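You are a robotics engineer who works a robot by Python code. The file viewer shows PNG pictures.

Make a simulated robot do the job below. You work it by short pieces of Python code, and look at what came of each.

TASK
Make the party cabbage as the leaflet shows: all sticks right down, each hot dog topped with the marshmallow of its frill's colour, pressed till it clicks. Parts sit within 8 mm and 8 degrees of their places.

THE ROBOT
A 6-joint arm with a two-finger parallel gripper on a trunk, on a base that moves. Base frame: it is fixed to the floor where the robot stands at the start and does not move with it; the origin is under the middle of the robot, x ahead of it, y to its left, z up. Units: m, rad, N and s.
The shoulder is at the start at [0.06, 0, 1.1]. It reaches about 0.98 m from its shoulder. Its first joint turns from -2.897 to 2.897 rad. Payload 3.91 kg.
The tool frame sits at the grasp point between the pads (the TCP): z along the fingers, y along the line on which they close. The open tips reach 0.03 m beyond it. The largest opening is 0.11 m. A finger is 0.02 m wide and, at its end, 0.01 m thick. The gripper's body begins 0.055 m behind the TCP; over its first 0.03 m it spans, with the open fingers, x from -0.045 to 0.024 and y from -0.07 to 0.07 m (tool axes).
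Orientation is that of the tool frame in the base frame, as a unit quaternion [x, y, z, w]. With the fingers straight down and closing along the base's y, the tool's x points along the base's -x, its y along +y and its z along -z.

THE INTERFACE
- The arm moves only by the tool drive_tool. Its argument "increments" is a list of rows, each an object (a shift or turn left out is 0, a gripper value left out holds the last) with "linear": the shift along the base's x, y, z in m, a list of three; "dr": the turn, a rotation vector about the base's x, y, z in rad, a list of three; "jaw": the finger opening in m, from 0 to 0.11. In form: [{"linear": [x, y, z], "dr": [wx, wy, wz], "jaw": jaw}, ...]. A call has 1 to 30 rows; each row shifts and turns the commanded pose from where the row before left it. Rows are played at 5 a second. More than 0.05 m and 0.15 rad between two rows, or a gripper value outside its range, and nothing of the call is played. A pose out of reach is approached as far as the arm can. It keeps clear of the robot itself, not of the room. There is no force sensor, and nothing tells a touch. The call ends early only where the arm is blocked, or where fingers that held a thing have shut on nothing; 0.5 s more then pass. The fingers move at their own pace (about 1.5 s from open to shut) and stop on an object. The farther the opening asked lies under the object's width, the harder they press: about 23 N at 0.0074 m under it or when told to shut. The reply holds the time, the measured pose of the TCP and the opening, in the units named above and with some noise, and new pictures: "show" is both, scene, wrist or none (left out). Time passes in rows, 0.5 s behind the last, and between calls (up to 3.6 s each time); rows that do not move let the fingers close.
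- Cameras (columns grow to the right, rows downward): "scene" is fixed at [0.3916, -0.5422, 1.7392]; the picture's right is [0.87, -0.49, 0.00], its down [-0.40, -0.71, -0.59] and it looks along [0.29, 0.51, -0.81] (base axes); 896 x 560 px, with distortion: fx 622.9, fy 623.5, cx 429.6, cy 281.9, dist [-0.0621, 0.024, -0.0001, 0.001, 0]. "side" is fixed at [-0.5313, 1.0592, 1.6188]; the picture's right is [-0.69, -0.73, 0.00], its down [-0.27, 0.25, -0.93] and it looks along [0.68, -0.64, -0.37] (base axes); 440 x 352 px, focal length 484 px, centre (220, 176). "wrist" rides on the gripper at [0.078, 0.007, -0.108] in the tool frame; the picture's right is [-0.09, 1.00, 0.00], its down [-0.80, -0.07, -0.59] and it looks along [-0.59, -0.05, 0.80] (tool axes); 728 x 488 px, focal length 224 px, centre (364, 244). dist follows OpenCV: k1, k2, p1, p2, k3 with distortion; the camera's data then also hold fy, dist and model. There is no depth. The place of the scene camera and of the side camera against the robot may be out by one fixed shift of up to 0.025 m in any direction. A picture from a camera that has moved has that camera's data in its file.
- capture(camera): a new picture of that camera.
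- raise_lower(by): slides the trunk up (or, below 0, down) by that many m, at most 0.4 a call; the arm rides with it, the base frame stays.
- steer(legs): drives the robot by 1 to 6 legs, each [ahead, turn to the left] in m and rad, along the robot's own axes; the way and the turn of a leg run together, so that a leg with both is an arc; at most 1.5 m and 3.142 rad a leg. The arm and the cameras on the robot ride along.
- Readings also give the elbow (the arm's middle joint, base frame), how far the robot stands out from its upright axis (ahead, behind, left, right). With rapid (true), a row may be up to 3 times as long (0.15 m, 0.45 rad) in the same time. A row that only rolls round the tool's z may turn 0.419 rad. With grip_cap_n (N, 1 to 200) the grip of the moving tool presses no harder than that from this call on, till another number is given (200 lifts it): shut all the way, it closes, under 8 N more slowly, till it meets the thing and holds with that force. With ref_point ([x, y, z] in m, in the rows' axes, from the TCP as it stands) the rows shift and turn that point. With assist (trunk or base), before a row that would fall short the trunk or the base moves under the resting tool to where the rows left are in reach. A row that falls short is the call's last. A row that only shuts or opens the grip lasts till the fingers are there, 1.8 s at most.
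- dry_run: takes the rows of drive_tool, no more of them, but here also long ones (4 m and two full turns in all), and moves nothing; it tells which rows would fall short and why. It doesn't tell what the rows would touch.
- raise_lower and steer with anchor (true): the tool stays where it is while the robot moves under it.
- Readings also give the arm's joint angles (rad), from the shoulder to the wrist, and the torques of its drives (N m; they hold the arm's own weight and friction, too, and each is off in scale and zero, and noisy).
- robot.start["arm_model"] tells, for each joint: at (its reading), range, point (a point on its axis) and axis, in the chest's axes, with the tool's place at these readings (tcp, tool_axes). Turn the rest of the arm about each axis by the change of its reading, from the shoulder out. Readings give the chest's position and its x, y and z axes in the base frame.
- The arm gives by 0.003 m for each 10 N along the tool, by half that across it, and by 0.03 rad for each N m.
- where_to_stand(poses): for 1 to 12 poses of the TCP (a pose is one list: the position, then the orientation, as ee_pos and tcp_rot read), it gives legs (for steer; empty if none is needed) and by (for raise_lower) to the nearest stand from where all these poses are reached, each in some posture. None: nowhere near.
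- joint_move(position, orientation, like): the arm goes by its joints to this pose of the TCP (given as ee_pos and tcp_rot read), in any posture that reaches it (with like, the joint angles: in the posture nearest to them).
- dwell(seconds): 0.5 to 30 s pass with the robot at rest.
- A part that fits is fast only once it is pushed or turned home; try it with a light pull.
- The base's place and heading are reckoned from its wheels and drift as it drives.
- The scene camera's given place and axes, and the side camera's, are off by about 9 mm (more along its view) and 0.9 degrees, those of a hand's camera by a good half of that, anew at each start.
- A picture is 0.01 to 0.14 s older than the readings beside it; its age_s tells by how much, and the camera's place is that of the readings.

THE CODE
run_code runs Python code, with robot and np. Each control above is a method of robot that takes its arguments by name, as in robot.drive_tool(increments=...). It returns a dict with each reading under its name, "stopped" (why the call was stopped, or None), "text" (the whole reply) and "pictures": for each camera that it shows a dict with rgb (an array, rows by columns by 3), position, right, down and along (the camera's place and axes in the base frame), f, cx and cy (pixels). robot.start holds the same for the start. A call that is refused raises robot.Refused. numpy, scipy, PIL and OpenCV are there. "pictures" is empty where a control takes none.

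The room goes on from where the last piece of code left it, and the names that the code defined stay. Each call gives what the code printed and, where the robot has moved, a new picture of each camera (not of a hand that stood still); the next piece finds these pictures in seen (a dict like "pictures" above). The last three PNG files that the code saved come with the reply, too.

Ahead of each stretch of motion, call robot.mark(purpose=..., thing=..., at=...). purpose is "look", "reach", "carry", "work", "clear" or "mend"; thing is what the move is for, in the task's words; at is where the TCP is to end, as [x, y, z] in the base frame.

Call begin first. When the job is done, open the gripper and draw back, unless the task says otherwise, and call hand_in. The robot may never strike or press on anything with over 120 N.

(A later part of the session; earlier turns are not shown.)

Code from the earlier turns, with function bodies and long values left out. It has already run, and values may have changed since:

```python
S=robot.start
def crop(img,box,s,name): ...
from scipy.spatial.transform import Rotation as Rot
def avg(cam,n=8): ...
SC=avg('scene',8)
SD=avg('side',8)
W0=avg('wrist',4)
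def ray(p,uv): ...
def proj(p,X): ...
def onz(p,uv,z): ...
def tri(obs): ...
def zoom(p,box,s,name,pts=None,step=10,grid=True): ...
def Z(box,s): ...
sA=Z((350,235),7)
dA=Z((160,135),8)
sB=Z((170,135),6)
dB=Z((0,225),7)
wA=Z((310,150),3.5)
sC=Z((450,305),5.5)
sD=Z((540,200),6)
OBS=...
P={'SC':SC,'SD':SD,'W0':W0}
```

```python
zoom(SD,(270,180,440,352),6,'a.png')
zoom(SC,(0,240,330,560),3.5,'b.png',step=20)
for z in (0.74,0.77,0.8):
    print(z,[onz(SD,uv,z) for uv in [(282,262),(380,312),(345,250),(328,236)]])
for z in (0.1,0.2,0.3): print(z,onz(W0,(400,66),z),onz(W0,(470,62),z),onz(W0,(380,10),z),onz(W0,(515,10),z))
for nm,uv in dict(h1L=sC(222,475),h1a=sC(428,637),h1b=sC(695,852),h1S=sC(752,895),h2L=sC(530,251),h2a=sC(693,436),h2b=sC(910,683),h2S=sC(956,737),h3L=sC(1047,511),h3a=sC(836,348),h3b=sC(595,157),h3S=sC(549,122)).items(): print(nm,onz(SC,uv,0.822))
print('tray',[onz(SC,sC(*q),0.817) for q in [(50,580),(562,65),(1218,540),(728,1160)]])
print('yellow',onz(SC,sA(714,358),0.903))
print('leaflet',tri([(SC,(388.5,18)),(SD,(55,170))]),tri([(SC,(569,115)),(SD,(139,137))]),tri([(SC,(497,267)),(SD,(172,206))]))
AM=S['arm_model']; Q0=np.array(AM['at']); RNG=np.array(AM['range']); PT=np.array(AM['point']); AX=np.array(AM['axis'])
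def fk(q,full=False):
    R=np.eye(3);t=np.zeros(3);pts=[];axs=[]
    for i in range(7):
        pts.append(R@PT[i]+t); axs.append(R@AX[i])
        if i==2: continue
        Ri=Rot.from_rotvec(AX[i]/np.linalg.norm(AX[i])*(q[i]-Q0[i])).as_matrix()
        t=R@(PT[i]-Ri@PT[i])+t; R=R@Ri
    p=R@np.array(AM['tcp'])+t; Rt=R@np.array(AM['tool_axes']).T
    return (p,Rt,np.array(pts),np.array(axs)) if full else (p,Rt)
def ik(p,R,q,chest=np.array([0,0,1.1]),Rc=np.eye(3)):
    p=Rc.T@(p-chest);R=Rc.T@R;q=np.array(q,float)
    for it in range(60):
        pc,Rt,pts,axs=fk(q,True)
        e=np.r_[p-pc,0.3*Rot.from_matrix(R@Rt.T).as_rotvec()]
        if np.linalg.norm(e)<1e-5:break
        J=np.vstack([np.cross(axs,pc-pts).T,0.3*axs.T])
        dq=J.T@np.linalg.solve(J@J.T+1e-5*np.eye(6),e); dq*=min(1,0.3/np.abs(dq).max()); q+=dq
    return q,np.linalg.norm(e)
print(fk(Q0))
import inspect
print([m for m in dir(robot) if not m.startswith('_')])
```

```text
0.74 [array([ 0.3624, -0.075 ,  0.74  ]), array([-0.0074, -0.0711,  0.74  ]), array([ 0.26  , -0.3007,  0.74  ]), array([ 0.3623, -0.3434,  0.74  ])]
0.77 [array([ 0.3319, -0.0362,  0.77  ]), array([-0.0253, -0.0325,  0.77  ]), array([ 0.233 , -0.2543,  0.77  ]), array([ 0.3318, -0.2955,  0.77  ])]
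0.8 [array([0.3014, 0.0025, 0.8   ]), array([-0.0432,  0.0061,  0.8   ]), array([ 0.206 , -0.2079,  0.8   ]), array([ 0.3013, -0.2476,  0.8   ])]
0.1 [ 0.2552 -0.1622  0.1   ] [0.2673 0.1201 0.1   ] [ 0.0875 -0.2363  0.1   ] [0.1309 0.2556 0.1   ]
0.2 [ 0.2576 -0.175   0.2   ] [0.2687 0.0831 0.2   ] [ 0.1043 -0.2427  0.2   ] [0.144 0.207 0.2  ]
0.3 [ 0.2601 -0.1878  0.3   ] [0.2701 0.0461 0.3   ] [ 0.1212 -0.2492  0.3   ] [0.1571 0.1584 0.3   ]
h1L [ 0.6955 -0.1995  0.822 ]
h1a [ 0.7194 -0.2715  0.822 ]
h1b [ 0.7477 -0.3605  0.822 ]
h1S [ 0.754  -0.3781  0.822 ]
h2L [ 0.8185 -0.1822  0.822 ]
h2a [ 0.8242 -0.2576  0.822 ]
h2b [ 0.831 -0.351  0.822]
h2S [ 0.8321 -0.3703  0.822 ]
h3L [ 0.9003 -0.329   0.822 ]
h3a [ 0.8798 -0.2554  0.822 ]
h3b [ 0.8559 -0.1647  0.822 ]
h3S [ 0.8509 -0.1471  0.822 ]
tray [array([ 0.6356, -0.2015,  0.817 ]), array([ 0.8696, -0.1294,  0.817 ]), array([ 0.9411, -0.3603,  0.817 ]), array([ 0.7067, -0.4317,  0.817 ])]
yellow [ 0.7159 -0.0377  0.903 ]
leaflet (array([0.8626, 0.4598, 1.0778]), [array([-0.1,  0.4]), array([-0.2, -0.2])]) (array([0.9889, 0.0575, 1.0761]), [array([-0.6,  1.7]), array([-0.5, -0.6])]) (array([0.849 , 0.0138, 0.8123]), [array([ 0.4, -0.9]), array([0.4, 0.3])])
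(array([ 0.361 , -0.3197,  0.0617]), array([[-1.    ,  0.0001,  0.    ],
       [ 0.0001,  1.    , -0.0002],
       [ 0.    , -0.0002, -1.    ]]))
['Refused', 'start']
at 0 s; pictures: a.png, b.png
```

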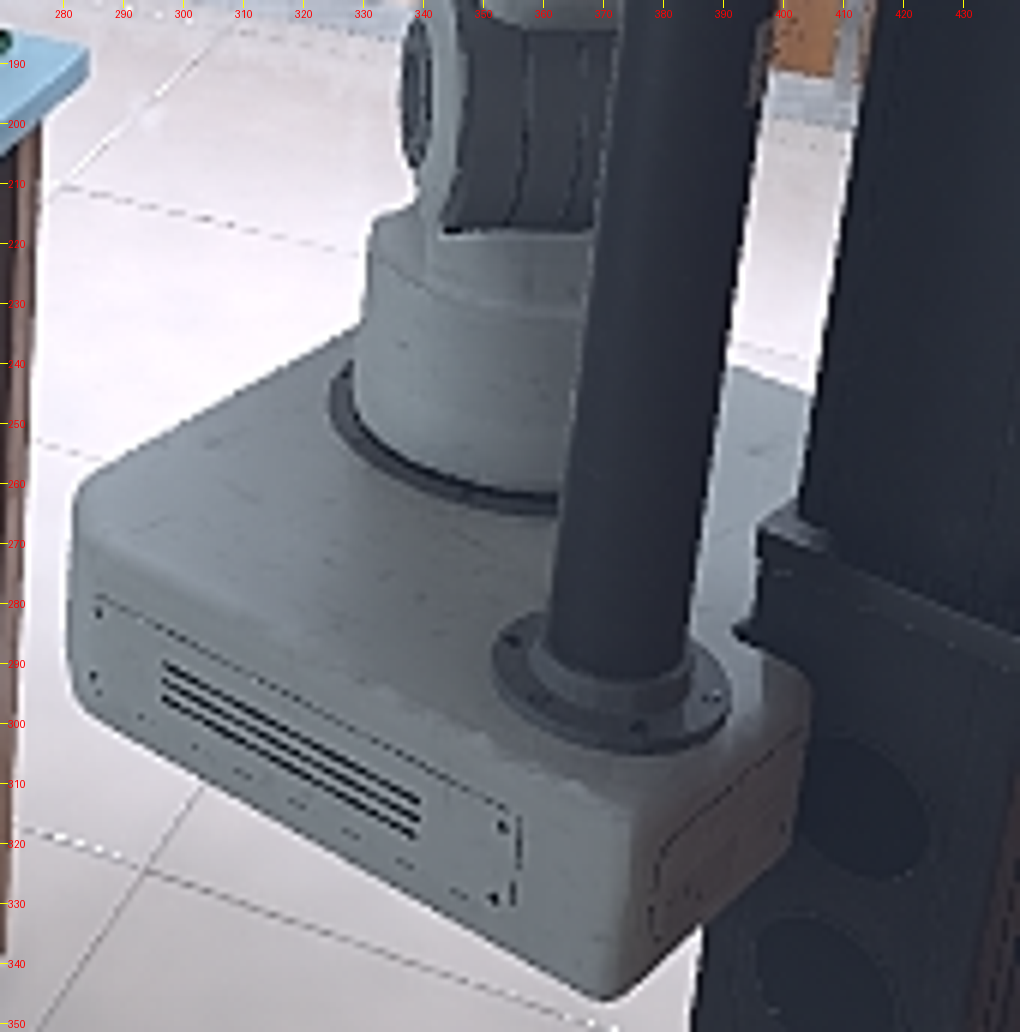

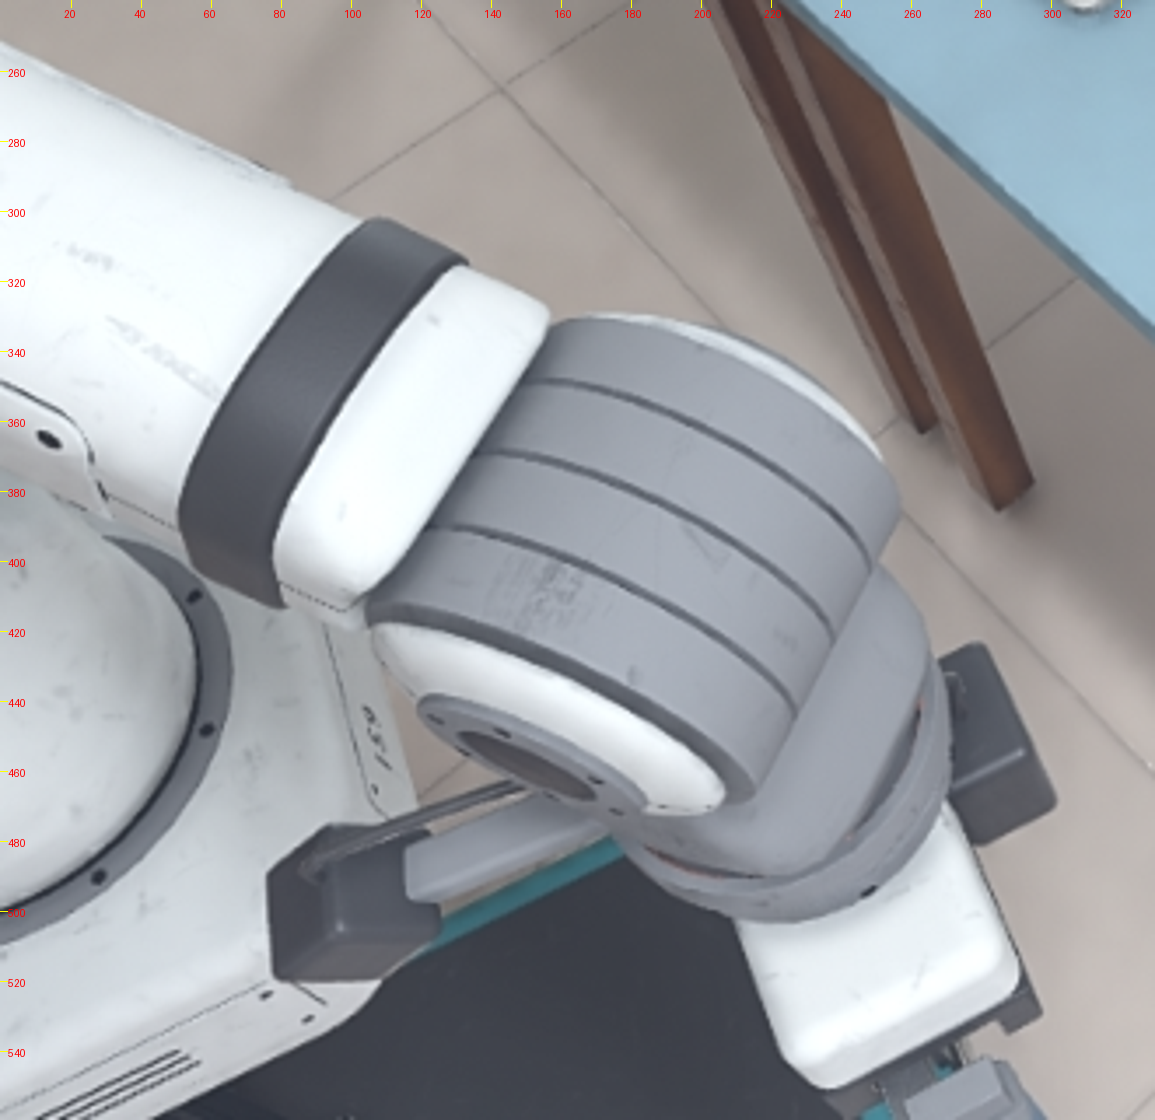

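```python
ez=np.array([0,0,1.]); rad=np.radians
def unit(v): v=np.asarray(v,float); return v/np.linalg.norm(v)
def az(a): return np.array([np.cos(rad(a)),np.sin(rad(a)),0])
def Rxz(x,z):
    z=unit(z);x=unit(x-(x@z)*z);return np.column_stack([x,np.cross(z,x),z])
def nrm(a,t=35): return az(a)*np.sin(rad(t))+ez*np.cos(rad(t))
def rv(v): return Rot.from_rotvec(v).as_matrix()
PHI=40
dT=np.array([np.cos(rad(PHI)),0,np.sin(rad(PHI))]); cT=np.array([0,0,0.026]); tipT=cT+0.11*dT
def hd_grasp(L,Sx):
    d=unit(L-Sx); d[2]=0; d=unit(d); R=Rxz(d*np.cos(rad(PHI))+ez*np.sin(rad(PHI)),d*np.sin(rad(PHI))-ez*np.cos(rad(PHI)))
    return L-R@tipT,R
def hd_ins(h,a,roll,s,t=35):
    n=nrm(a,t); d=-n; up=unit(ez-(ez@d)*d)
    R=Rxz(d*np.cos(rad(PHI))+up*np.sin(rad(PHI)),d*np.sin(rad(PHI))-up*np.cos(rad(PHI))); R=rv(n*rad(roll))@R
    return h+n*s-R@tipT,R
HD={1:(np.array([0.6955,-0.1995,.822]),np.array([0.754,-0.3781,.822])),2:(np.array([0.8185,-0.1822,.822]),np.array([0.8321,-0.3703,.822])),3:(np.array([0.9003,-0.329,.822]),np.array([0.8509,-0.1471,.822]))}
HO={'pink':(np.array([0.6434,-0.0046,0.903]),188),'blue':(np.array([0.7066,0.0444,0.903]),68),'yellow':(np.array([0.718,-0.034,0.903]),308)}
poses={}
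for i in HD: poses['g%d'%i]=hd_grasp(*HD[i])
for k,(h,a) in HO.items():
    for roll in ((0,30,50) if k=='pink' else (0,)): poses['i%s%d'%(k,roll)]=hd_ins(h,a,roll,0.01)
    n=nrm(a); poses['m'+k]=(h+n*0.19,Rxz(az(180),-n))
poses['gb']=(np.array([.605,.415,.84]),Rxz(az(197),-ez))
poses['ball']=(np.array([.946,-.112,1.07]),Rxz(az(180),-ez))
poses['balli']=(np.array([.69,0,1.15]),Rxz(az(180),-ez))
for bx in (0.17,0.2):
    print(bx)
    for k,(p,R) in poses.items():
        q,e=ik(p,R,[0,.6,0,1.2,0,1.3,0],chest=np.array([bx,0,1.1])); print(k.ljust(9),p.round(3),q.round(2),round(e,4),'xaz',round(np.degrees(np.arctan2(R[1,0],R[0,0]))))
print(robot.where_to_stand(poses=[list(p)+list(Rot.from_matrix(R).as_quat()) for k,(p,R) in poses.items() if k not in('ipink0','ipink50')])['text'])
```

```text
0.17
g1        [ 0.735 -0.32   0.842] [0.68 1.23 0.   1.   0.35 1.52 0.44] 0.0 xaz 108
g2        [ 0.828 -0.309  0.842] [0.63 1.41 0.   0.62 0.51 1.61 0.76] 0.0 xaz 94
g3        [ 0.867 -0.207  0.842] [ 0.13  1.02  0.    1.5  -1.18  0.7  -1.  ] 0.0 xaz -75
ipink0    [ 0.582 -0.013  1.026] [ 0.01  0.24  0.    2.18 -0.05  0.97  3.02] 0.0 xaz 8
ipink30   [ 0.578 -0.004  1.025] [-0.21  0.23  0.    2.26 -0.48  0.93  3.16] 0.0 xaz 28
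ipink50   [0.574 0.001 1.022] [-0.35  0.23  0.    2.35 -0.79  0.92  3.29] 0.0 xaz 40
mpink     [ 0.535 -0.02   1.059] [ 0.19 -0.25  0.    2.74  1.22  0.2  -1.31] 0.0 xaz 176
iblue0    [0.73  0.102 1.026] [-0.11  0.4   0.    1.94  0.36  0.71 -1.34] 0.0 xaz -112
mblue     [0.747 0.145 1.059] [-0.43  0.68  0.    1.44 -0.41  1.5   0.62] 0.0 xaz 173
iyellow0  [ 0.756 -0.083  1.026] [ 0.08  0.42  0.    1.9  -0.31  0.66  1.06] 0.0 xaz 128
myellow   [ 0.785 -0.12   1.059] [ 0.33  0.8   0.    1.22  0.32  1.65 -0.48] 0.0 xaz -170
gb        [0.605 0.415 0.84 ] [-0.84  0.85  0.    1.71 -0.    0.58  0.54] 0.0 xaz -163
ball      [ 0.946 -0.112  1.07 ] [ 0.16  0.98  0.    0.74 -0.    1.42 -0.16] 0.0 xaz 180
balli     [0.69 0.   1.15] [-0.    0.19  0.    1.84 -0.    1.11  0.  ] 0.0 xaz 180
0.2
g1        [ 0.735 -0.32   0.842] [0.71 1.17 0.   1.14 0.34 1.46 0.39] 0.0 xaz 108
g2        [ 0.828 -0.309  0.842] [0.65 1.3  0.   0.85 0.5  1.51 0.68] 0.0 xaz 94
g3        [ 0.867 -0.207  0.842] [ 0.14  0.97  0.    1.62 -1.26  0.67 -0.89] 0.0 xaz -75
ipink0    [ 0.582 -0.013  1.026] [ 0.02  0.18  0.    2.27 -0.05  0.95  3.02] 0.0 xaz 8
ipink30   [ 0.578 -0.004  1.025] [-0.23  0.17  0.    2.35 -0.48  0.91  3.19] 0.0 xaz 28
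ipink50   [0.574 0.001 1.022] [-0.38  0.17  0.    2.43 -0.79  0.92  3.33] 0.0 xaz 40
mpink     [ 0.535 -0.02   1.059] [ 0.22 -0.35  0.    2.8   1.1   0.23 -1.22] 0.0 xaz 176
iblue0    [0.73  0.102 1.026] [-0.12  0.34  0.    2.03  0.37  0.67 -1.35] 0.0 xaz -112
mblue     [0.747 0.145 1.059] [-0.45  0.62  0.    1.55 -0.4   1.46  0.66] 0.0 xaz 173
iyellow0  [ 0.756 -0.083  1.026] [ 0.09  0.36  0.    2.   -0.33  0.63  1.07] 0.0 xaz 128
myellow   [ 0.785 -0.12   1.059] [ 0.34  0.72  0.    1.36  0.31  1.59 -0.52] 0.0 xaz -170
gb        [0.605 0.415 0.84 ] [-0.88  0.82  0.    1.78 -0.    0.53  0.58] 0.0 xaz -163
ball      [ 0.946 -0.112  1.07 ] [ 0.16  0.86  0.    0.97 -0.    1.31 -0.16] 0.0 xaz 180
balli     [0.69 0.   1.15] [-0.    0.12  0.    1.93 -0.    1.09  0.  ] 0.0 xaz 180
legs: [[0.0, -0.197], [0.3824, 0.0], [0.0, 0.197]]
by: -0.2
at 0 s; pictures: scene, wrist, side
```

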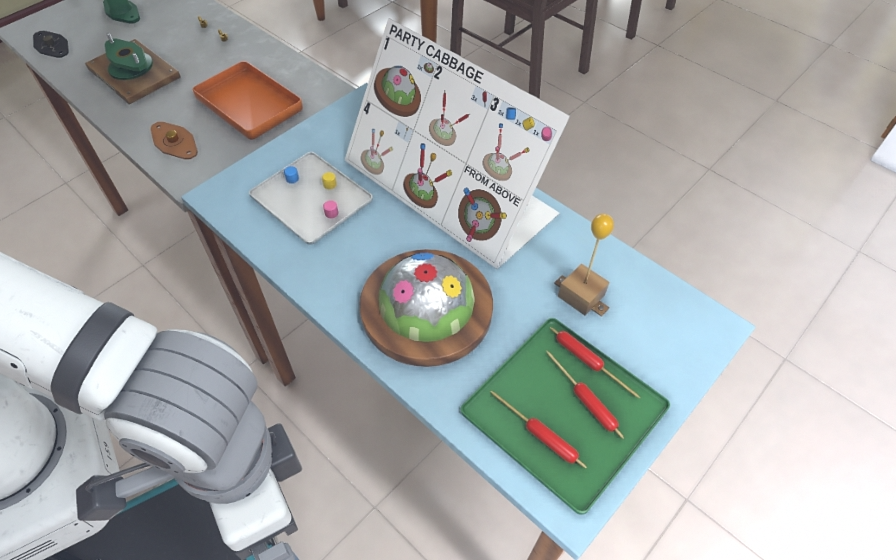

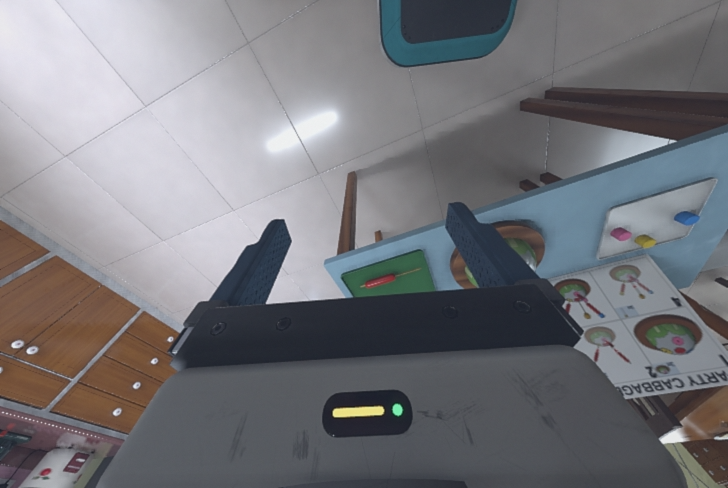

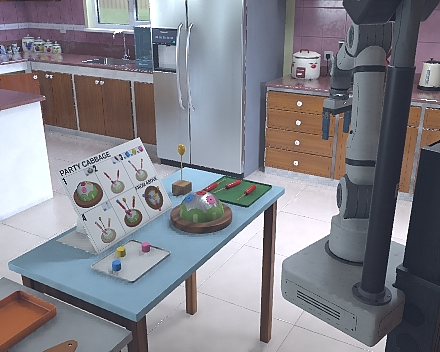

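```python
def ins_gen(P,a,roll,phi,tT,t=35):
    n=nrm(a,t); d=-n; up=unit(ez-(ez@d)*d)
    R=Rxz(d*np.cos(rad(phi))+up*np.sin(rad(phi)),d*np.sin(rad(phi))-up*np.cos(rad(phi))); R=rv(n*rad(roll))@R
    return P-R@tT,R
h,a=HO['pink']
for bx in (0.17,):
  for phi in (40,45):
    tT=cT+0.11*np.array([np.cos(rad(phi)),0,np.sin(rad(phi))])
    q=[0,.24,0,2.2,0,1,3.0]
    for roll in (0,-20,-40,-60,-80,-100):
        p,R=ins_gen(h+nrm(a)*0.01,a,roll,phi,tT); q,e=ik(p,R,q,chest=np.array([bx,0,1.1])); print(bx,phi,roll,p.round(3),q.round(2),round(e,4))
  for phi in (90,80,70,55):
    for roll in (180,135,90,45,0,-45,-90):
        p,R=ins_gen(h+nrm(a)*0.16,a,roll,phi,np.array([0,0,.03])); q,e=ik(p,R,[0,.24,0,2.2,0,1,0],chest=np.array([bx,0,1.1])); print('m',phi,roll,p.round(3),q.round(2),round(e,4))
  for phi in (100,110,120):
        p,R=ins_gen(h+nrm(a)*0.16,a,180,phi,np.array([0,0,.03])); q,e=ik(p,R,[0,.24,0,2.2,0,1,0],chest=np.array([bx,0,1.1])); print('m',phi,180,p.round(3),q.round(2),round(e,4))
  for cz in (1.0,0.95):
        p,R=ins_gen(h+nrm(a)*0.16,a,180,90,np.array([0,0,.03])); q,e=ik(p,R,[0,.24,0,2.2,0,1,0],chest=np.array([bx,0,cz])); print('mz',cz,p.round(3),q.round(2),round(e,4))
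```

```text
0.17 40 0 [ 0.582 -0.013  1.026] [ 0.01  0.24  0.    2.18 -0.05  0.97  3.02] 0.0
0.17 40 -20 [ 0.582 -0.02   1.026] [0.16 0.27 0.   2.17 0.22 1.01 2.95] 0.0
0.17 40 -40 [ 0.58  -0.026  1.024] [0.31 0.29 0.   2.2  0.47 1.05 2.9 ] 0.0
0.17 40 -60 [ 0.576 -0.031  1.021] [0.44 0.32 0.   2.26 0.72 1.09 2.85] 0.0
0.17 40 -80 [ 0.571 -0.035  1.017] [0.56 0.36 0.   2.35 0.97 1.13 2.8 ] 0.0
0.17 40 -100 [ 0.566 -0.035  1.013] [0.66 0.41 0.   2.46 1.22 1.18 2.74] 0.0
0.17 45 0 [ 0.58  -0.014  1.027] [ 0.02  0.2   0.    2.24 -0.04  0.88  3.01] 0.0
0.17 45 -20 [ 0.58  -0.02   1.026] [0.17 0.22 0.   2.23 0.24 0.92 2.94] 0.0
0.17 45 -40 [ 0.578 -0.026  1.024] [0.31 0.24 0.   2.25 0.5  0.96 2.89] 0.0
0.17 45 -60 [ 0.574 -0.03   1.022] [0.44 0.27 0.   2.31 0.75 1.   2.84] 0.0
0.17 45 -80 [ 0.57  -0.033  1.018] [0.55 0.31 0.   2.39 1.   1.05 2.8 ] 0.0
0.17 45 -100 [ 0.565 -0.034  1.015] [0.65 0.35 0.   2.5  1.26 1.1  2.75] 0.0
m 90 180 [ 0.535 -0.02   1.059] [ 0.19 -0.25  0.    2.74  1.22  0.2  -1.48] 0.0
m 90 135 [ 0.535 -0.02   1.059] [ 0.19 -0.25  0.    2.74  1.22  0.2  -0.7 ] 0.0
m 90 90 [ 0.535 -0.02   1.059] [ 0.19 -0.25  0.    2.74  1.22  0.2   0.09] 0.0
m 90 45 [ 0.535 -0.02   1.059] [ 0.19 -0.25  0.    2.74  1.22  0.2   0.87] 0.0
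m 90 0 [ 0.535 -0.02   1.059] [ 0.19 -0.25  0.    2.74  1.22  0.2   1.66] 0.0
m 90 -45 [ 0.535 -0.02   1.059] [ 0.19 -0.25  0.    2.74  1.22  0.2  -3.84] 0.0
m 90 -90 [ 0.535 -0.02   1.059] [ 0.19 -0.25  0.    2.74  1.22  0.2  -3.05] 0.0
m 80 180 [ 0.532 -0.02   1.055] [ 0.25 -0.25  0.    2.84  2.2   0.34 -2.51] 0.0
m 80 135 [ 0.532 -0.017  1.056] [ 0.06 -0.27  0.    2.83 -0.09 -0.16  0.72] 0.0
m 80 90 [ 0.535 -0.015  1.058] [-0.02 -0.26  0.    2.76 -1.37  0.11  2.84] 0.0
m 80 45 [ 0.538 -0.016  1.06 ] [ 0.02 -0.24  0.    2.68 -0.23  0.21  2.45] 0.0
m 80 0 [ 0.54  -0.019  1.061] [ 0.14 -0.21  0.    2.63  0.37  0.32  2.53] 0.0
m 80 -45 [ 0.539 -0.023  1.06 ] [ 0.27 -0.19  0.    2.64  0.83  0.42 -3.53] 0.0
m 80 -90 [ 0.536 -0.025  1.058] [ 0.37 -0.19  0.    2.7   1.24  0.47 -3.23] 0.0
m 70 180 [ 0.528 -0.021  1.051] [ 0.32 -0.16  0.    2.94  2.49  0.65 -2.87] 0.0
m 70 135 [ 0.53  -0.013  1.053] [-0.1  -0.22  0.    2.91  0.5  -0.47  0.28] 0.0
m 70 90 [ 0.535 -0.009  1.057] [-0.24 -0.22  0.    2.76 -1.52  0.4   3.17] 0.0
m 70 45 [ 0.541 -0.012  1.061] [-0.12 -0.18  0.    2.6  -0.6   0.43  2.93] 0.0
m 70 0 [ 0.545 -0.018  1.063] [ 0.1  -0.14  0.    2.52  0.12  0.51  2.8 ] 0.0
m 70 -45 [ 0.543 -0.026  1.061] [ 0.33 -0.11  0.    2.54  0.69  0.62 -3.45] 0.0
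m 70 -90 [ 0.538 -0.03   1.057] [ 0.5  -0.09  0.    2.65  1.19  0.7  -3.32] 0.0
m 55 180 [ 0.525 -0.021  1.044] [ 0.43  0.19  0.    3.05  2.58  1.3  -3.19] 0.0
m 55 135 [ 0.527 -0.009  1.047] [-0.39  0.02  0.    2.99 -2.37  1.02  3.51] 0.0
m 55 90 [ 0.536 -0.002  1.054] [-0.48 -0.06  0.    2.72 -1.44  0.78  3.35] 0.0
m 55 45 [ 0.547 -0.006  1.061] [-0.26 -0.05  0.    2.48 -0.68  0.73  3.12] 0.0
m 55 0 [ 0.553 -0.017  1.064] [ 0.05 -0.01  0.    2.36 -0.    0.8   2.95] 0.0
m 55 -45 [ 0.55  -0.03   1.061] [ 0.37  0.04  0.    2.38  0.57  0.89 -3.39] 0.0
m 55 -90 [ 0.541 -0.036  1.054] [ 0.62  0.08  0.    2.55  1.1   0.98 -3.4 ] 0.0
m 100 180 [ 0.54  -0.019  1.061] [ 0.14 -0.21  0.    2.63  0.37  0.32 -0.61] 0.0
m 110 180 [ 0.545 -0.018  1.063] [ 0.1  -0.14  0.    2.52  0.12  0.51 -0.34] 0.0
m 120 180 [ 0.55  -0.018  1.064] [ 0.07 -0.06  0.    2.41  0.03  0.7  -0.23] 0.0
mz 1.0 [ 0.535 -0.02   1.059] [ 0.19 -0.48  0.    2.55  0.39  0.51 -0.61] 0.0
mz 0.95 [ 0.535 -0.02   1.059] [ 0.19 -0.53  0.    2.44  0.3   0.67 -0.51] 0.0
at 0 s; pictures: none, as the robot has not moved
```

```python
robot.mark(purpose='reach',thing='hot dog',at=[0.531,-0.318,1.16])
r=robot.steer(legs=[[0.17,0.0]])
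print(r['text'])
LAST=r
for k,p in r['pictures'].items(): print(k,{a:b for a,b in p.items() if a!='rgb'})
ps=[robot.capture(camera='wrist')['pictures']['wrist'] for i in range(6)]
for p in ps: print(p['position'],p['right'],p['along'])
```

```text
time: 1.9
ee_pos: [0.5336, -0.3205, 1.1612]
tcp_rot: [0.0, 1.0, 0.0, 0.0]
gripper_width: 0.1101
joint angles: [0.815, 0.129, 0.0, 1.887, 0.0, 1.126, -0.815]
joint torques: [-0.89, -14.02, 0.87, -8.37, 0.04, 0.1, -0.01]
elbow: [0.2948, -0.0648, 1.4887]
trunk travel left (down, up): [-0.525, 0.085]
robot x, y, heading: [0.1709, -0.001, 0.002]
stands out: [0.418, 0.26, 0.263, 0.39]
chest position: [0.1737, 0.0, 1.0991]
chest axes: [[1.0, -0.0002, -0.0005], [0.0002, 1.0, 0.0], [0.0005, 0.0, 1.0]]
scene {'position': array([ 0.3916, -0.5422,  1.7392]), 'right': array([ 0.8722, -0.4891,  0.    ]), 'down': array([-0.396 , -0.7061, -0.587 ]), 'along': array([ 0.2871,  0.512 , -0.8096]), 'f': 622.9, 'cx': 429.6, 'cy': 281.9, 'fy': 623.5, 'dist': array([-0.0621,  0.024 , -0.0001,  0.001 ,  0.    ]), 'model': 'radial', 'age_s': 0.09}
[ 0.4569 -0.3127  1.2683] [0.0892 0.996  0.0008] [ 0.5918 -0.0524 -0.8043]
[ 0.4569 -0.3127  1.2683] [0.0892 0.996  0.0008] [ 0.5918 -0.0524 -0.8043]
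[ 0.4569 -0.3127  1.2683] [0.0892 0.996  0.0008] [ 0.5918 -0.0524 -0.8043]
[ 0.4569 -0.3127  1.2683] [0.0892 0.996  0.0008] [ 0.5918 -0.0524 -0.8043]
[ 0.4569 -0.3127  1.2683] [0.0892 0.996  0.0008] [ 0.5918 -0.0524 -0.8043]
[ 0.4569 -0.3127  1.2683] [0.0892 0.996  0.0008] [ 0.5918 -0.0524 -0.8043]
at 2 s; pictures: scene, wrist, side
```

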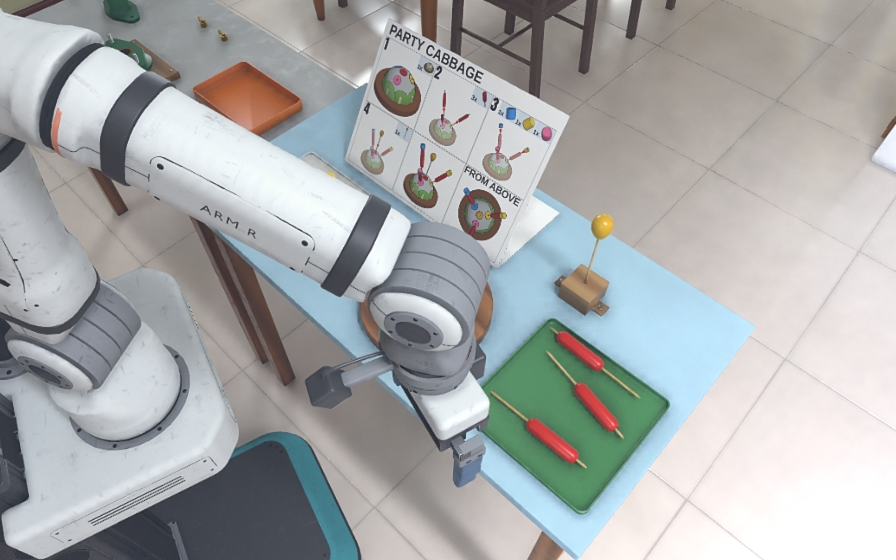

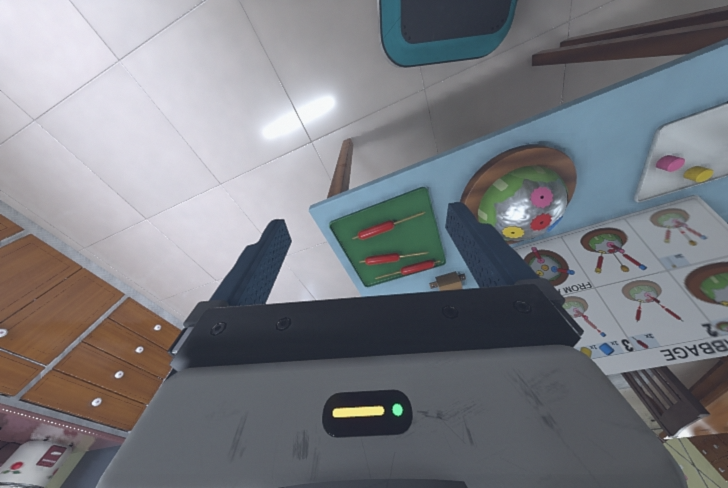

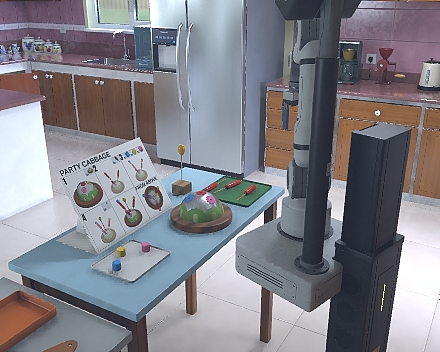

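```python
from scipy.interpolate import CubicSpline, PchipInterpolator
from scipy.spatial.transform import Slerp, RotationSpline
W1=avg('wrist',6); SC1=avg('scene',4); SD1=avg('side',4)
CH=np.array([0.1725,0,1.0995])
st=dict(p=np.array([0.5340,-0.3198,1.1608]),R=np.diag([-1.,1,-1]),jaw=0.11,q=np.array(r['joint angles']))
def boxpts(lo,hi,n=0.01):
    g=[np.linspace(a,b,max(2,int(np.ceil((b-a)/n))+1)) for a,b in zip(lo,hi)]
    G=np.stack(np.meshgrid(*g,indexing='ij'),-1).reshape(-1,3)
    m=((np.isclose(G,lo))|(np.isclose(G,hi))).sum(1); return G[m>=1],G[m>=2]
def handboxes(jaw):
    return {'fL':((-.01,jaw/2,-.055),(.01,jaw/2+.012,.03)),'fR':((-.01,-jaw/2-.012,-.055),(.01,-jaw/2,.03)),'body':((-.024,-.072,-.112),(.024,.072,-.055)),'back':((-.05,-.02,-.112),(-.024,.05,-.06)),'cam':((.06,-.02,-.15),(.118,.034,-.092))}
im=SC1['rgb'].copy()
pts=np.vstack([boxpts(*b,n=0.006)[1] for b in handboxes(.11).values()])
zoom(SC1,(290,290,520,500),5,'a.png',pts=proj(SC1,st['p']+pts@st['R'].T))
zoom(W1,(300,120,620,310),4.5,'b.png',step=20)
```

```text
at 2 s; pictures: a.png, b.png
```

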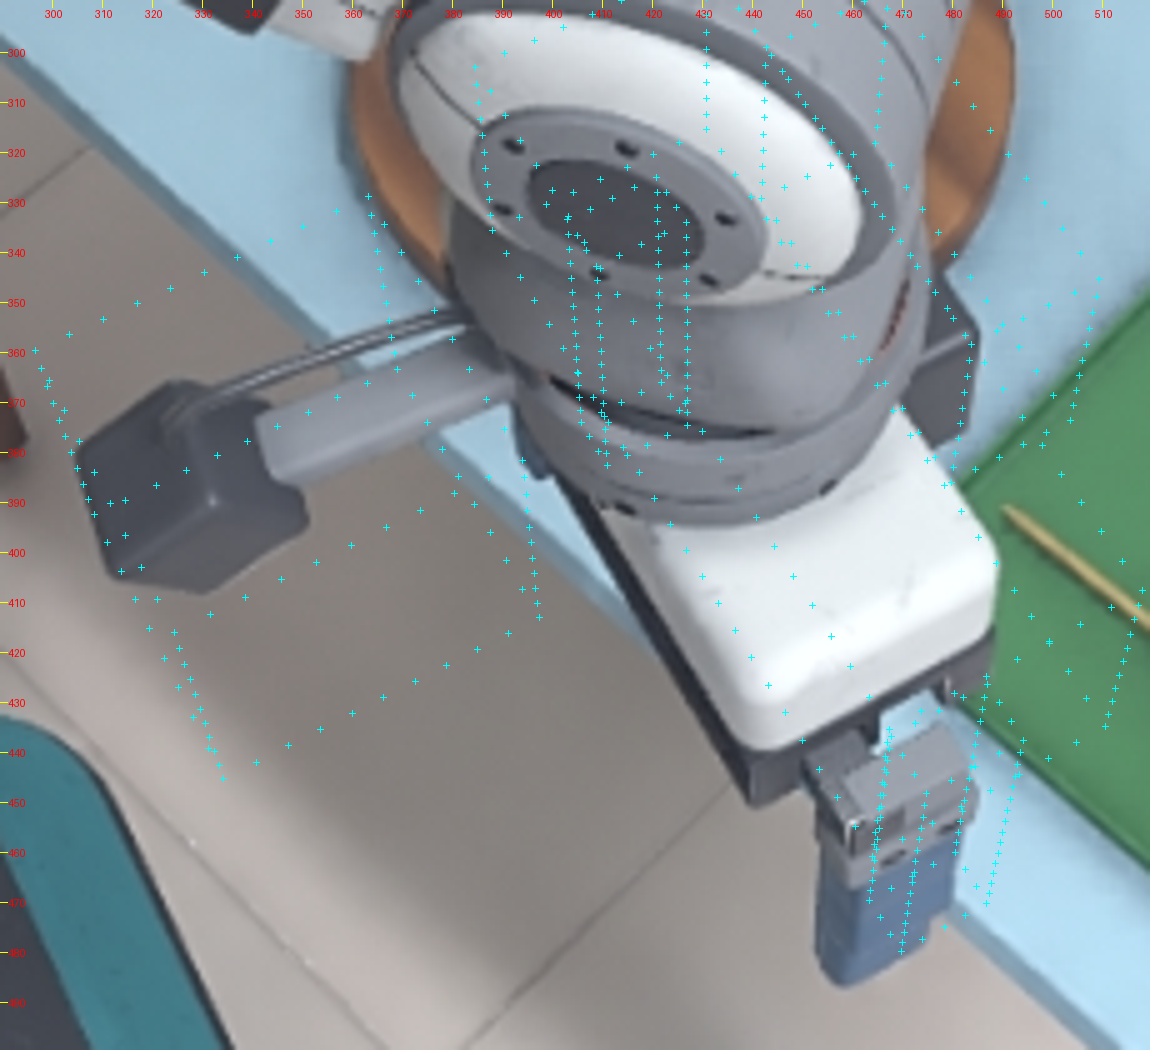

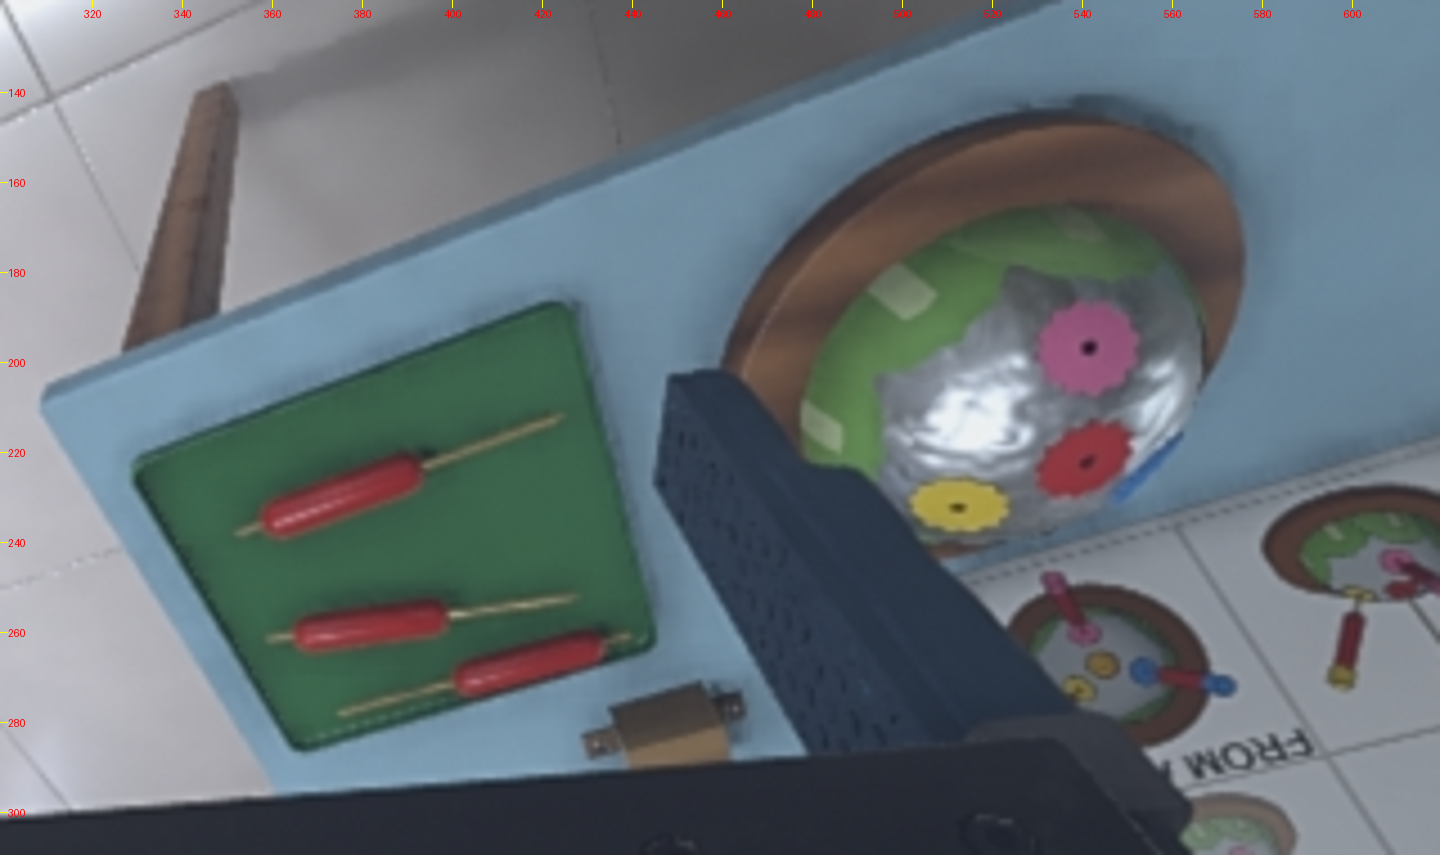

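```python
def handboxes(jaw):
    return {'fL':((-.01,jaw/2,-.06),(.01,jaw/2+.013,.03)),'fR':((-.01,-jaw/2-.013,-.06),(.01,-jaw/2,.03)),'body':((-.024,-.056,-.1),(.024,.056,-.055)),'back':((-.046,-.02,-.112),(-.024,.04,-.06)),'cam':((.066,-.012,-.138),(.106,.026,-.098))}
def path(way,v=0.04,w=0.12,ease=True):
    # way: list of (p,R,jaw); smooth spline from the commanded pose
    Ps=[st['p']]+[np.asarray(a[0],float) for a in way]; Rs=[st['R']]+[a[1] for a in way]; J=[st['jaw']]
    for a in way: J.append(J[-1] if len(a)<3 or a[2] is None else a[2])
    RR=Rot.from_matrix(np.array(Rs))
    T=np.r_[0,np.cumsum([max(np.linalg.norm(Ps[i+1]-Ps[i])/v,(RR[i+1]*RR[i].inv()).magnitude()/w,1e-3) for i in range(len(way))])]
    fp=PchipInterpolator(T,np.array(Ps)); sl=Slerp(T,RR)
    n=int(np.ceil(T[-1]))
    if ease and n>=3: wts=np.r_[0.4,0.8,np.ones(max(0,int(np.ceil(T[-1]-2.3)))),0.75,0.35]
    else: wts=np.ones(max(n,1))
    ts=np.minimum(np.cumsum(wts)/wts.sum()*T[-1],T[-1])
    return [(fp(t),sl(t).as_matrix(),float(np.interp(t,T,J))) for t in ts]
def rows_of(seq):
    p,R,j=st['p'],st['R'],st['jaw'];rows=[]
    for P_,R_,J_ in seq:
        row={'linear':[float(x) for x in P_-p],'dr':[float(x) for x in Rot.from_matrix(R_@R.T).as_rotvec()]}
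        if abs(J_-j)>1e-9: row['jaw']=float(J_)
        rows.append(row);p,R,j=P_,R_,J_
    return rows
def segd(Pn,a,b):
    a=np.asarray(a,float);b=np.asarray(b,float);d=b-a;t=np.clip((Pn-a)@d/max(d@d,1e-12),0,1);return np.linalg.norm(Pn-a-t[:,None]*d,axis=1)
OB={'balloon':([.945,-.112,1.0],[.945,-.112,1.005],.02),'bstick':([.947,-.112,.85],[.945,-.112,1.0],.003),'block':([.947,-.112,.81],[.947,-.112,.825],.045),'cabbage':([.69,0,.837],[.69,0,.837],.082)}
for i,f in enumerate(np.linspace(0,1,15)): OB['leaf%d'%i]=((1-f)*np.array([.723,.4125,.81])+f*np.array([.8626,.46,1.078]),(1-f)*np.array([.849,.014,.81])+f*np.array([.989,.0575,1.078]),.003)
TZ=0.81
def check(seq,held=None,verbose=False,skip=()):
    q=st['q'].copy();best={};qs=[]
    for i,(p,R,j) in enumerate(seq):
        q,e=ik(p,R,q,chest=CH);qs.append(q)
        if e>1e-3 or np.any(q<RNG[:,0]-1e-6) or np.any(q>RNG[:,1]+1e-6): print('IK problem',i,q.round(2),e)
        _,_,pts,_=fk(q,True);pts=pts+CH
        parts={k:(p+boxpts(*b)[0]@R.T,0) for k,b in handboxes(j).items()}
        parts['wrist']=(np.linspace(p-R[:,2]*.14,pts[5],8),.05);parts['fore']=(np.linspace(pts[4],pts[5],15),.055);parts['upper']=(np.linspace(pts[1],pts[3],15),.07)
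        if held is not None: parts['held']=(p+np.linspace(held[0],held[1],20)@R.T,held[2])
        for k,(Pn,r0) in parts.items():
            ds={o:segd(Pn,a,b).min()-r0-r1 for o,(a,b,r1) in OB.items() if o not in skip}; ds['table']=Pn[:,2].min()-r0-TZ
            for o,d in ds.items():
                o='leaf' if o.startswith('leaf') else o
                if o not in best or d<best[o][0]: best[o]=(round(d,3),k,i)
    qs=np.array([st['q']]+qs)
    print('n',len(seq),'qend',qs[-1].round(2),'max dq',np.abs(np.diff(qs,axis=0)).max(0).round(2)); print({k:(float(v[0]),)+v[1:] for k,v in best.items() if v[0]<0.07})
LOG=[]
def play(seq,**kw):
    global LAST
    for k in range(0,len(seq),30):
        part=seq[k:k+30]
        r=robot.drive_tool(increments=rows_of(part),**kw);LAST=r
        st['p'],st['R'],st['jaw']=part[-1];st['q']=np.array(r['joint angles'])
        Rm=Rot.from_quat(r['tcp_rot']).as_matrix()
        LOG.append((dict(st),{a:b for a,b in r.items() if a!='pictures'}))
        print('t',r['time'],'cmd',st['p'].round(4),'err mm',((np.array(r['ee_pos'])-st['p'])*1e3).round(1),'mrad',(Rot.from_matrix(Rm@st['R'].T).as_rotvec()*1e3).round(1),'jaw',r['gripper_width'],'stopped',r['stopped'],'\n  q',r['joint angles'],'tau',r['joint torques'],'chest',r['chest position'])
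        if r['stopped']: print(r['text']);break
    return r
V={'W1':W1}; W1['cmd']=dict(st); W1['read']=LAST
def snap(name,n=4,scene=True):
    V[name]=avg('wrist',n);V[name]['cmd']=dict(st);V[name]['read']={a:b for a,b in LAST.items() if a!='pictures'}
    if scene: V['s'+name]=avg('scene',n);V['d'+name]=avg('side',n)
pg,Rg=hd_grasp(*HD[3]); d3=unit(HD[3][0]-HD[3][1]); lat=np.cross(ez,d3); print(lat)
seq=path([(pg+ez*0.09-lat*0.02,Rg,0.11)])
n=len(seq)
seq=[(p,R,float(np.interp(i,[0,n*0.6,n-1],[.11,.11,.06]))) for i,(p,R,j) in enumerate(seq)]
check(seq)
print(robot.dry_run(increments=rows_of(seq))['text'])
camT=np.array([.078,.007,-.108]); RcT=np.diag([-1.,1,-1])@np.column_stack([W1['right'],W1['down'],W1['along']])
def simcam(p,R): 
    M=R@RcT; return dict(position=p+R@camT,right=M[:,0],down=M[:,1],along=M[:,2],f=224.,cx=364.,cy=244.)
for i,(p,R,j) in enumerate(seq): print(i,p.round(3),proj(simcam(p,R),[.69,0,.917]).round(),proj(simcam(p,R),[.87,-.22,.82]).round())
```

```text
[ 0.965   0.2621 -0.    ]
n 18 qend [ 0.14  0.82  0.    1.62 -1.1   0.72 -1.12] max dq [0.06 0.05 0.   0.03 0.07 0.04 0.03]
{'balloon': (0.044, 'body', 17), 'bstick': (0.061, 'body', 17)}
every row is in reach
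0 [ 0.542 -0.317  1.155] [547. 228.] [408. 269.]
1 [ 0.557 -0.312  1.144] [545. 243.] [401. 275.]
2 [ 0.576 -0.305  1.13 ] [543. 262.] [391. 280.]
3 [ 0.596 -0.299  1.116] [540. 281.] [380. 285.]
4 [ 0.615 -0.292  1.102] [537. 299.] [370. 288.]
5 [ 0.634 -0.285  1.088] [534. 317.] [360. 289.]
6 [ 0.653 -0.279  1.074] [531. 335.] [351. 289.]
7 [ 0.673 -0.272  1.06 ] [528. 354.] [342. 287.]
8 [ 0.692 -0.266  1.046] [527. 373.] [334. 284.]
9 [ 0.711 -0.259  1.032] [525. 393.] [328. 280.]
10 [ 0.73  -0.252  1.018] [525. 415.] [323. 274.]
11 [ 0.75  -0.246  1.004] [526. 440.] [321. 268.]
12 [ 0.769 -0.239  0.989] [529. 468.] [320. 261.]
13 [ 0.788 -0.232  0.975] [533. 502.] [323. 254.]
14 [ 0.807 -0.226  0.961] [540. 541.] [329. 248.]
15 [ 0.827 -0.219  0.947] [550. 591.] [338. 242.]
16 [ 0.841 -0.214  0.937] [559. 637.] [347. 239.]
17 [ 0.848 -0.212  0.932] [564. 661.] [351. 238.]
at 2 s; pictures: scene, wrist, side
```

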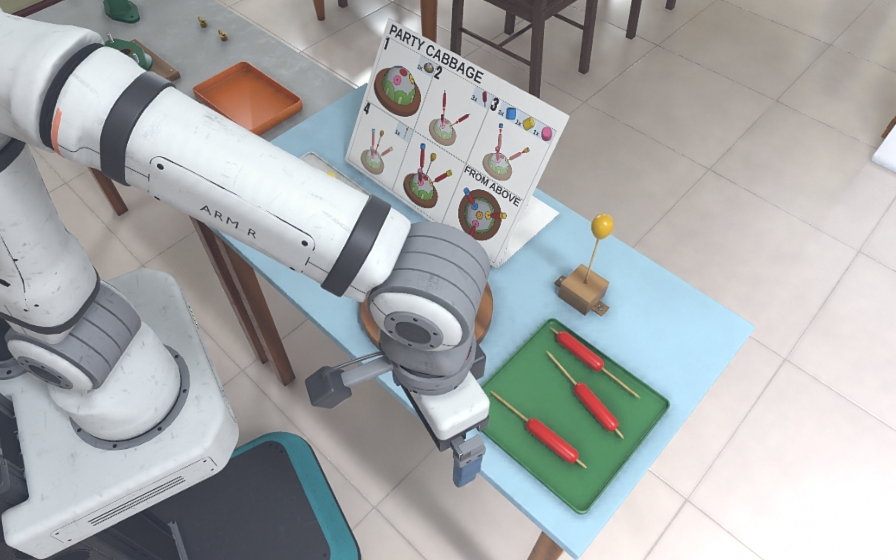

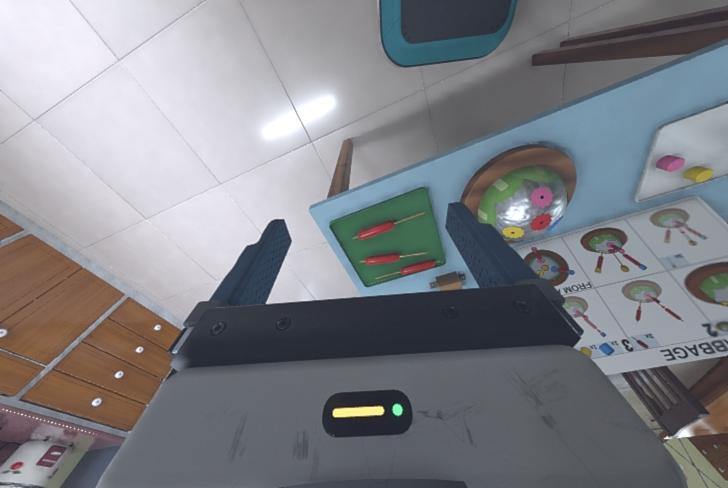

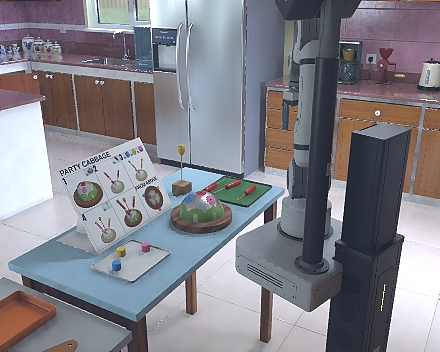

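```python
robot.mark(purpose='reach',thing='hot dog',at=[float(x) for x in pg])
mid=seq[10]
play(path([(mid[0],mid[1],0.11)])); snap('W2')
play(path([(pg+ez*0.09-lat*0.02,Rg,0.06)])); snap('W3')
zoom(V['W2'],(180,100,560,320),3.7,'a.png',step=20)
zoom(V['W3'],(150,60,580,320),3.3,'b.png',step=20)
def tcp_from_cam(p):
    M=np.column_stack([p['right'],p['down'],p['along']]);R=Rot.from_matrix(M@RcT.T).as_matrix();return p['position']-R@camT,R
for k in ('W2','W3'):
    p,R=tcp_from_cam(V[k]);c=V[k]['cmd'];print(k,(p-c['p'])*1e3,Rot.from_matrix(R@c['R'].T).as_rotvec()*1e3)
    pf,Rf=fk(np.array(V[k]['read']['joint angles']));print('  fk',(pf+CH-c['p'])*1e3,Rot.from_matrix(Rf@c['R'].T).as_rotvec()*1e3)
```

```text
t 4.7 cmd [ 0.7304 -0.2523  1.0176] err mm [ 1.1  0.3 -0.1] mrad [-3.8  2.6  5.8] jaw 0.1101 stopped None 
  q [0.3, 0.531, 0.0, 1.792, -0.658, 0.827, -0.965] tau [-1.22, -21.84, 0.87, -7.13, -0.34, 0.13, -0.02] chest [0.1733, -0.0001, 1.0991]
t 6.8 cmd [ 0.8478 -0.212   0.9319] err mm [0.9 0.5 0.6] mrad [-5.5  0.7 -0. ] jaw 0.0595 stopped None 
  q [0.141, 0.817, 0.0, 1.62, -1.105, 0.728, -1.108] tau [-1.05, -25.83, 0.76, -6.88, -0.52, 0.32, 0.06] chest [0.1733, 0.0001, 1.0991]
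W2 [1.5418 1.4816 0.6314] [-2.9499  0.6719  4.1603]
  fk [1.1384 1.3814 0.6552] [-1.5028 -0.7718  3.3412]
W3 [-0.4051  2.1124 -0.4486] [-4.2956 -0.5797  2.3127]
  fk [-0.4288  1.5778  0.2398] [-5.7467 -0.6427  1.3449]
at 7 s; pictures: scene, wrist, side, a.png, b.png
```

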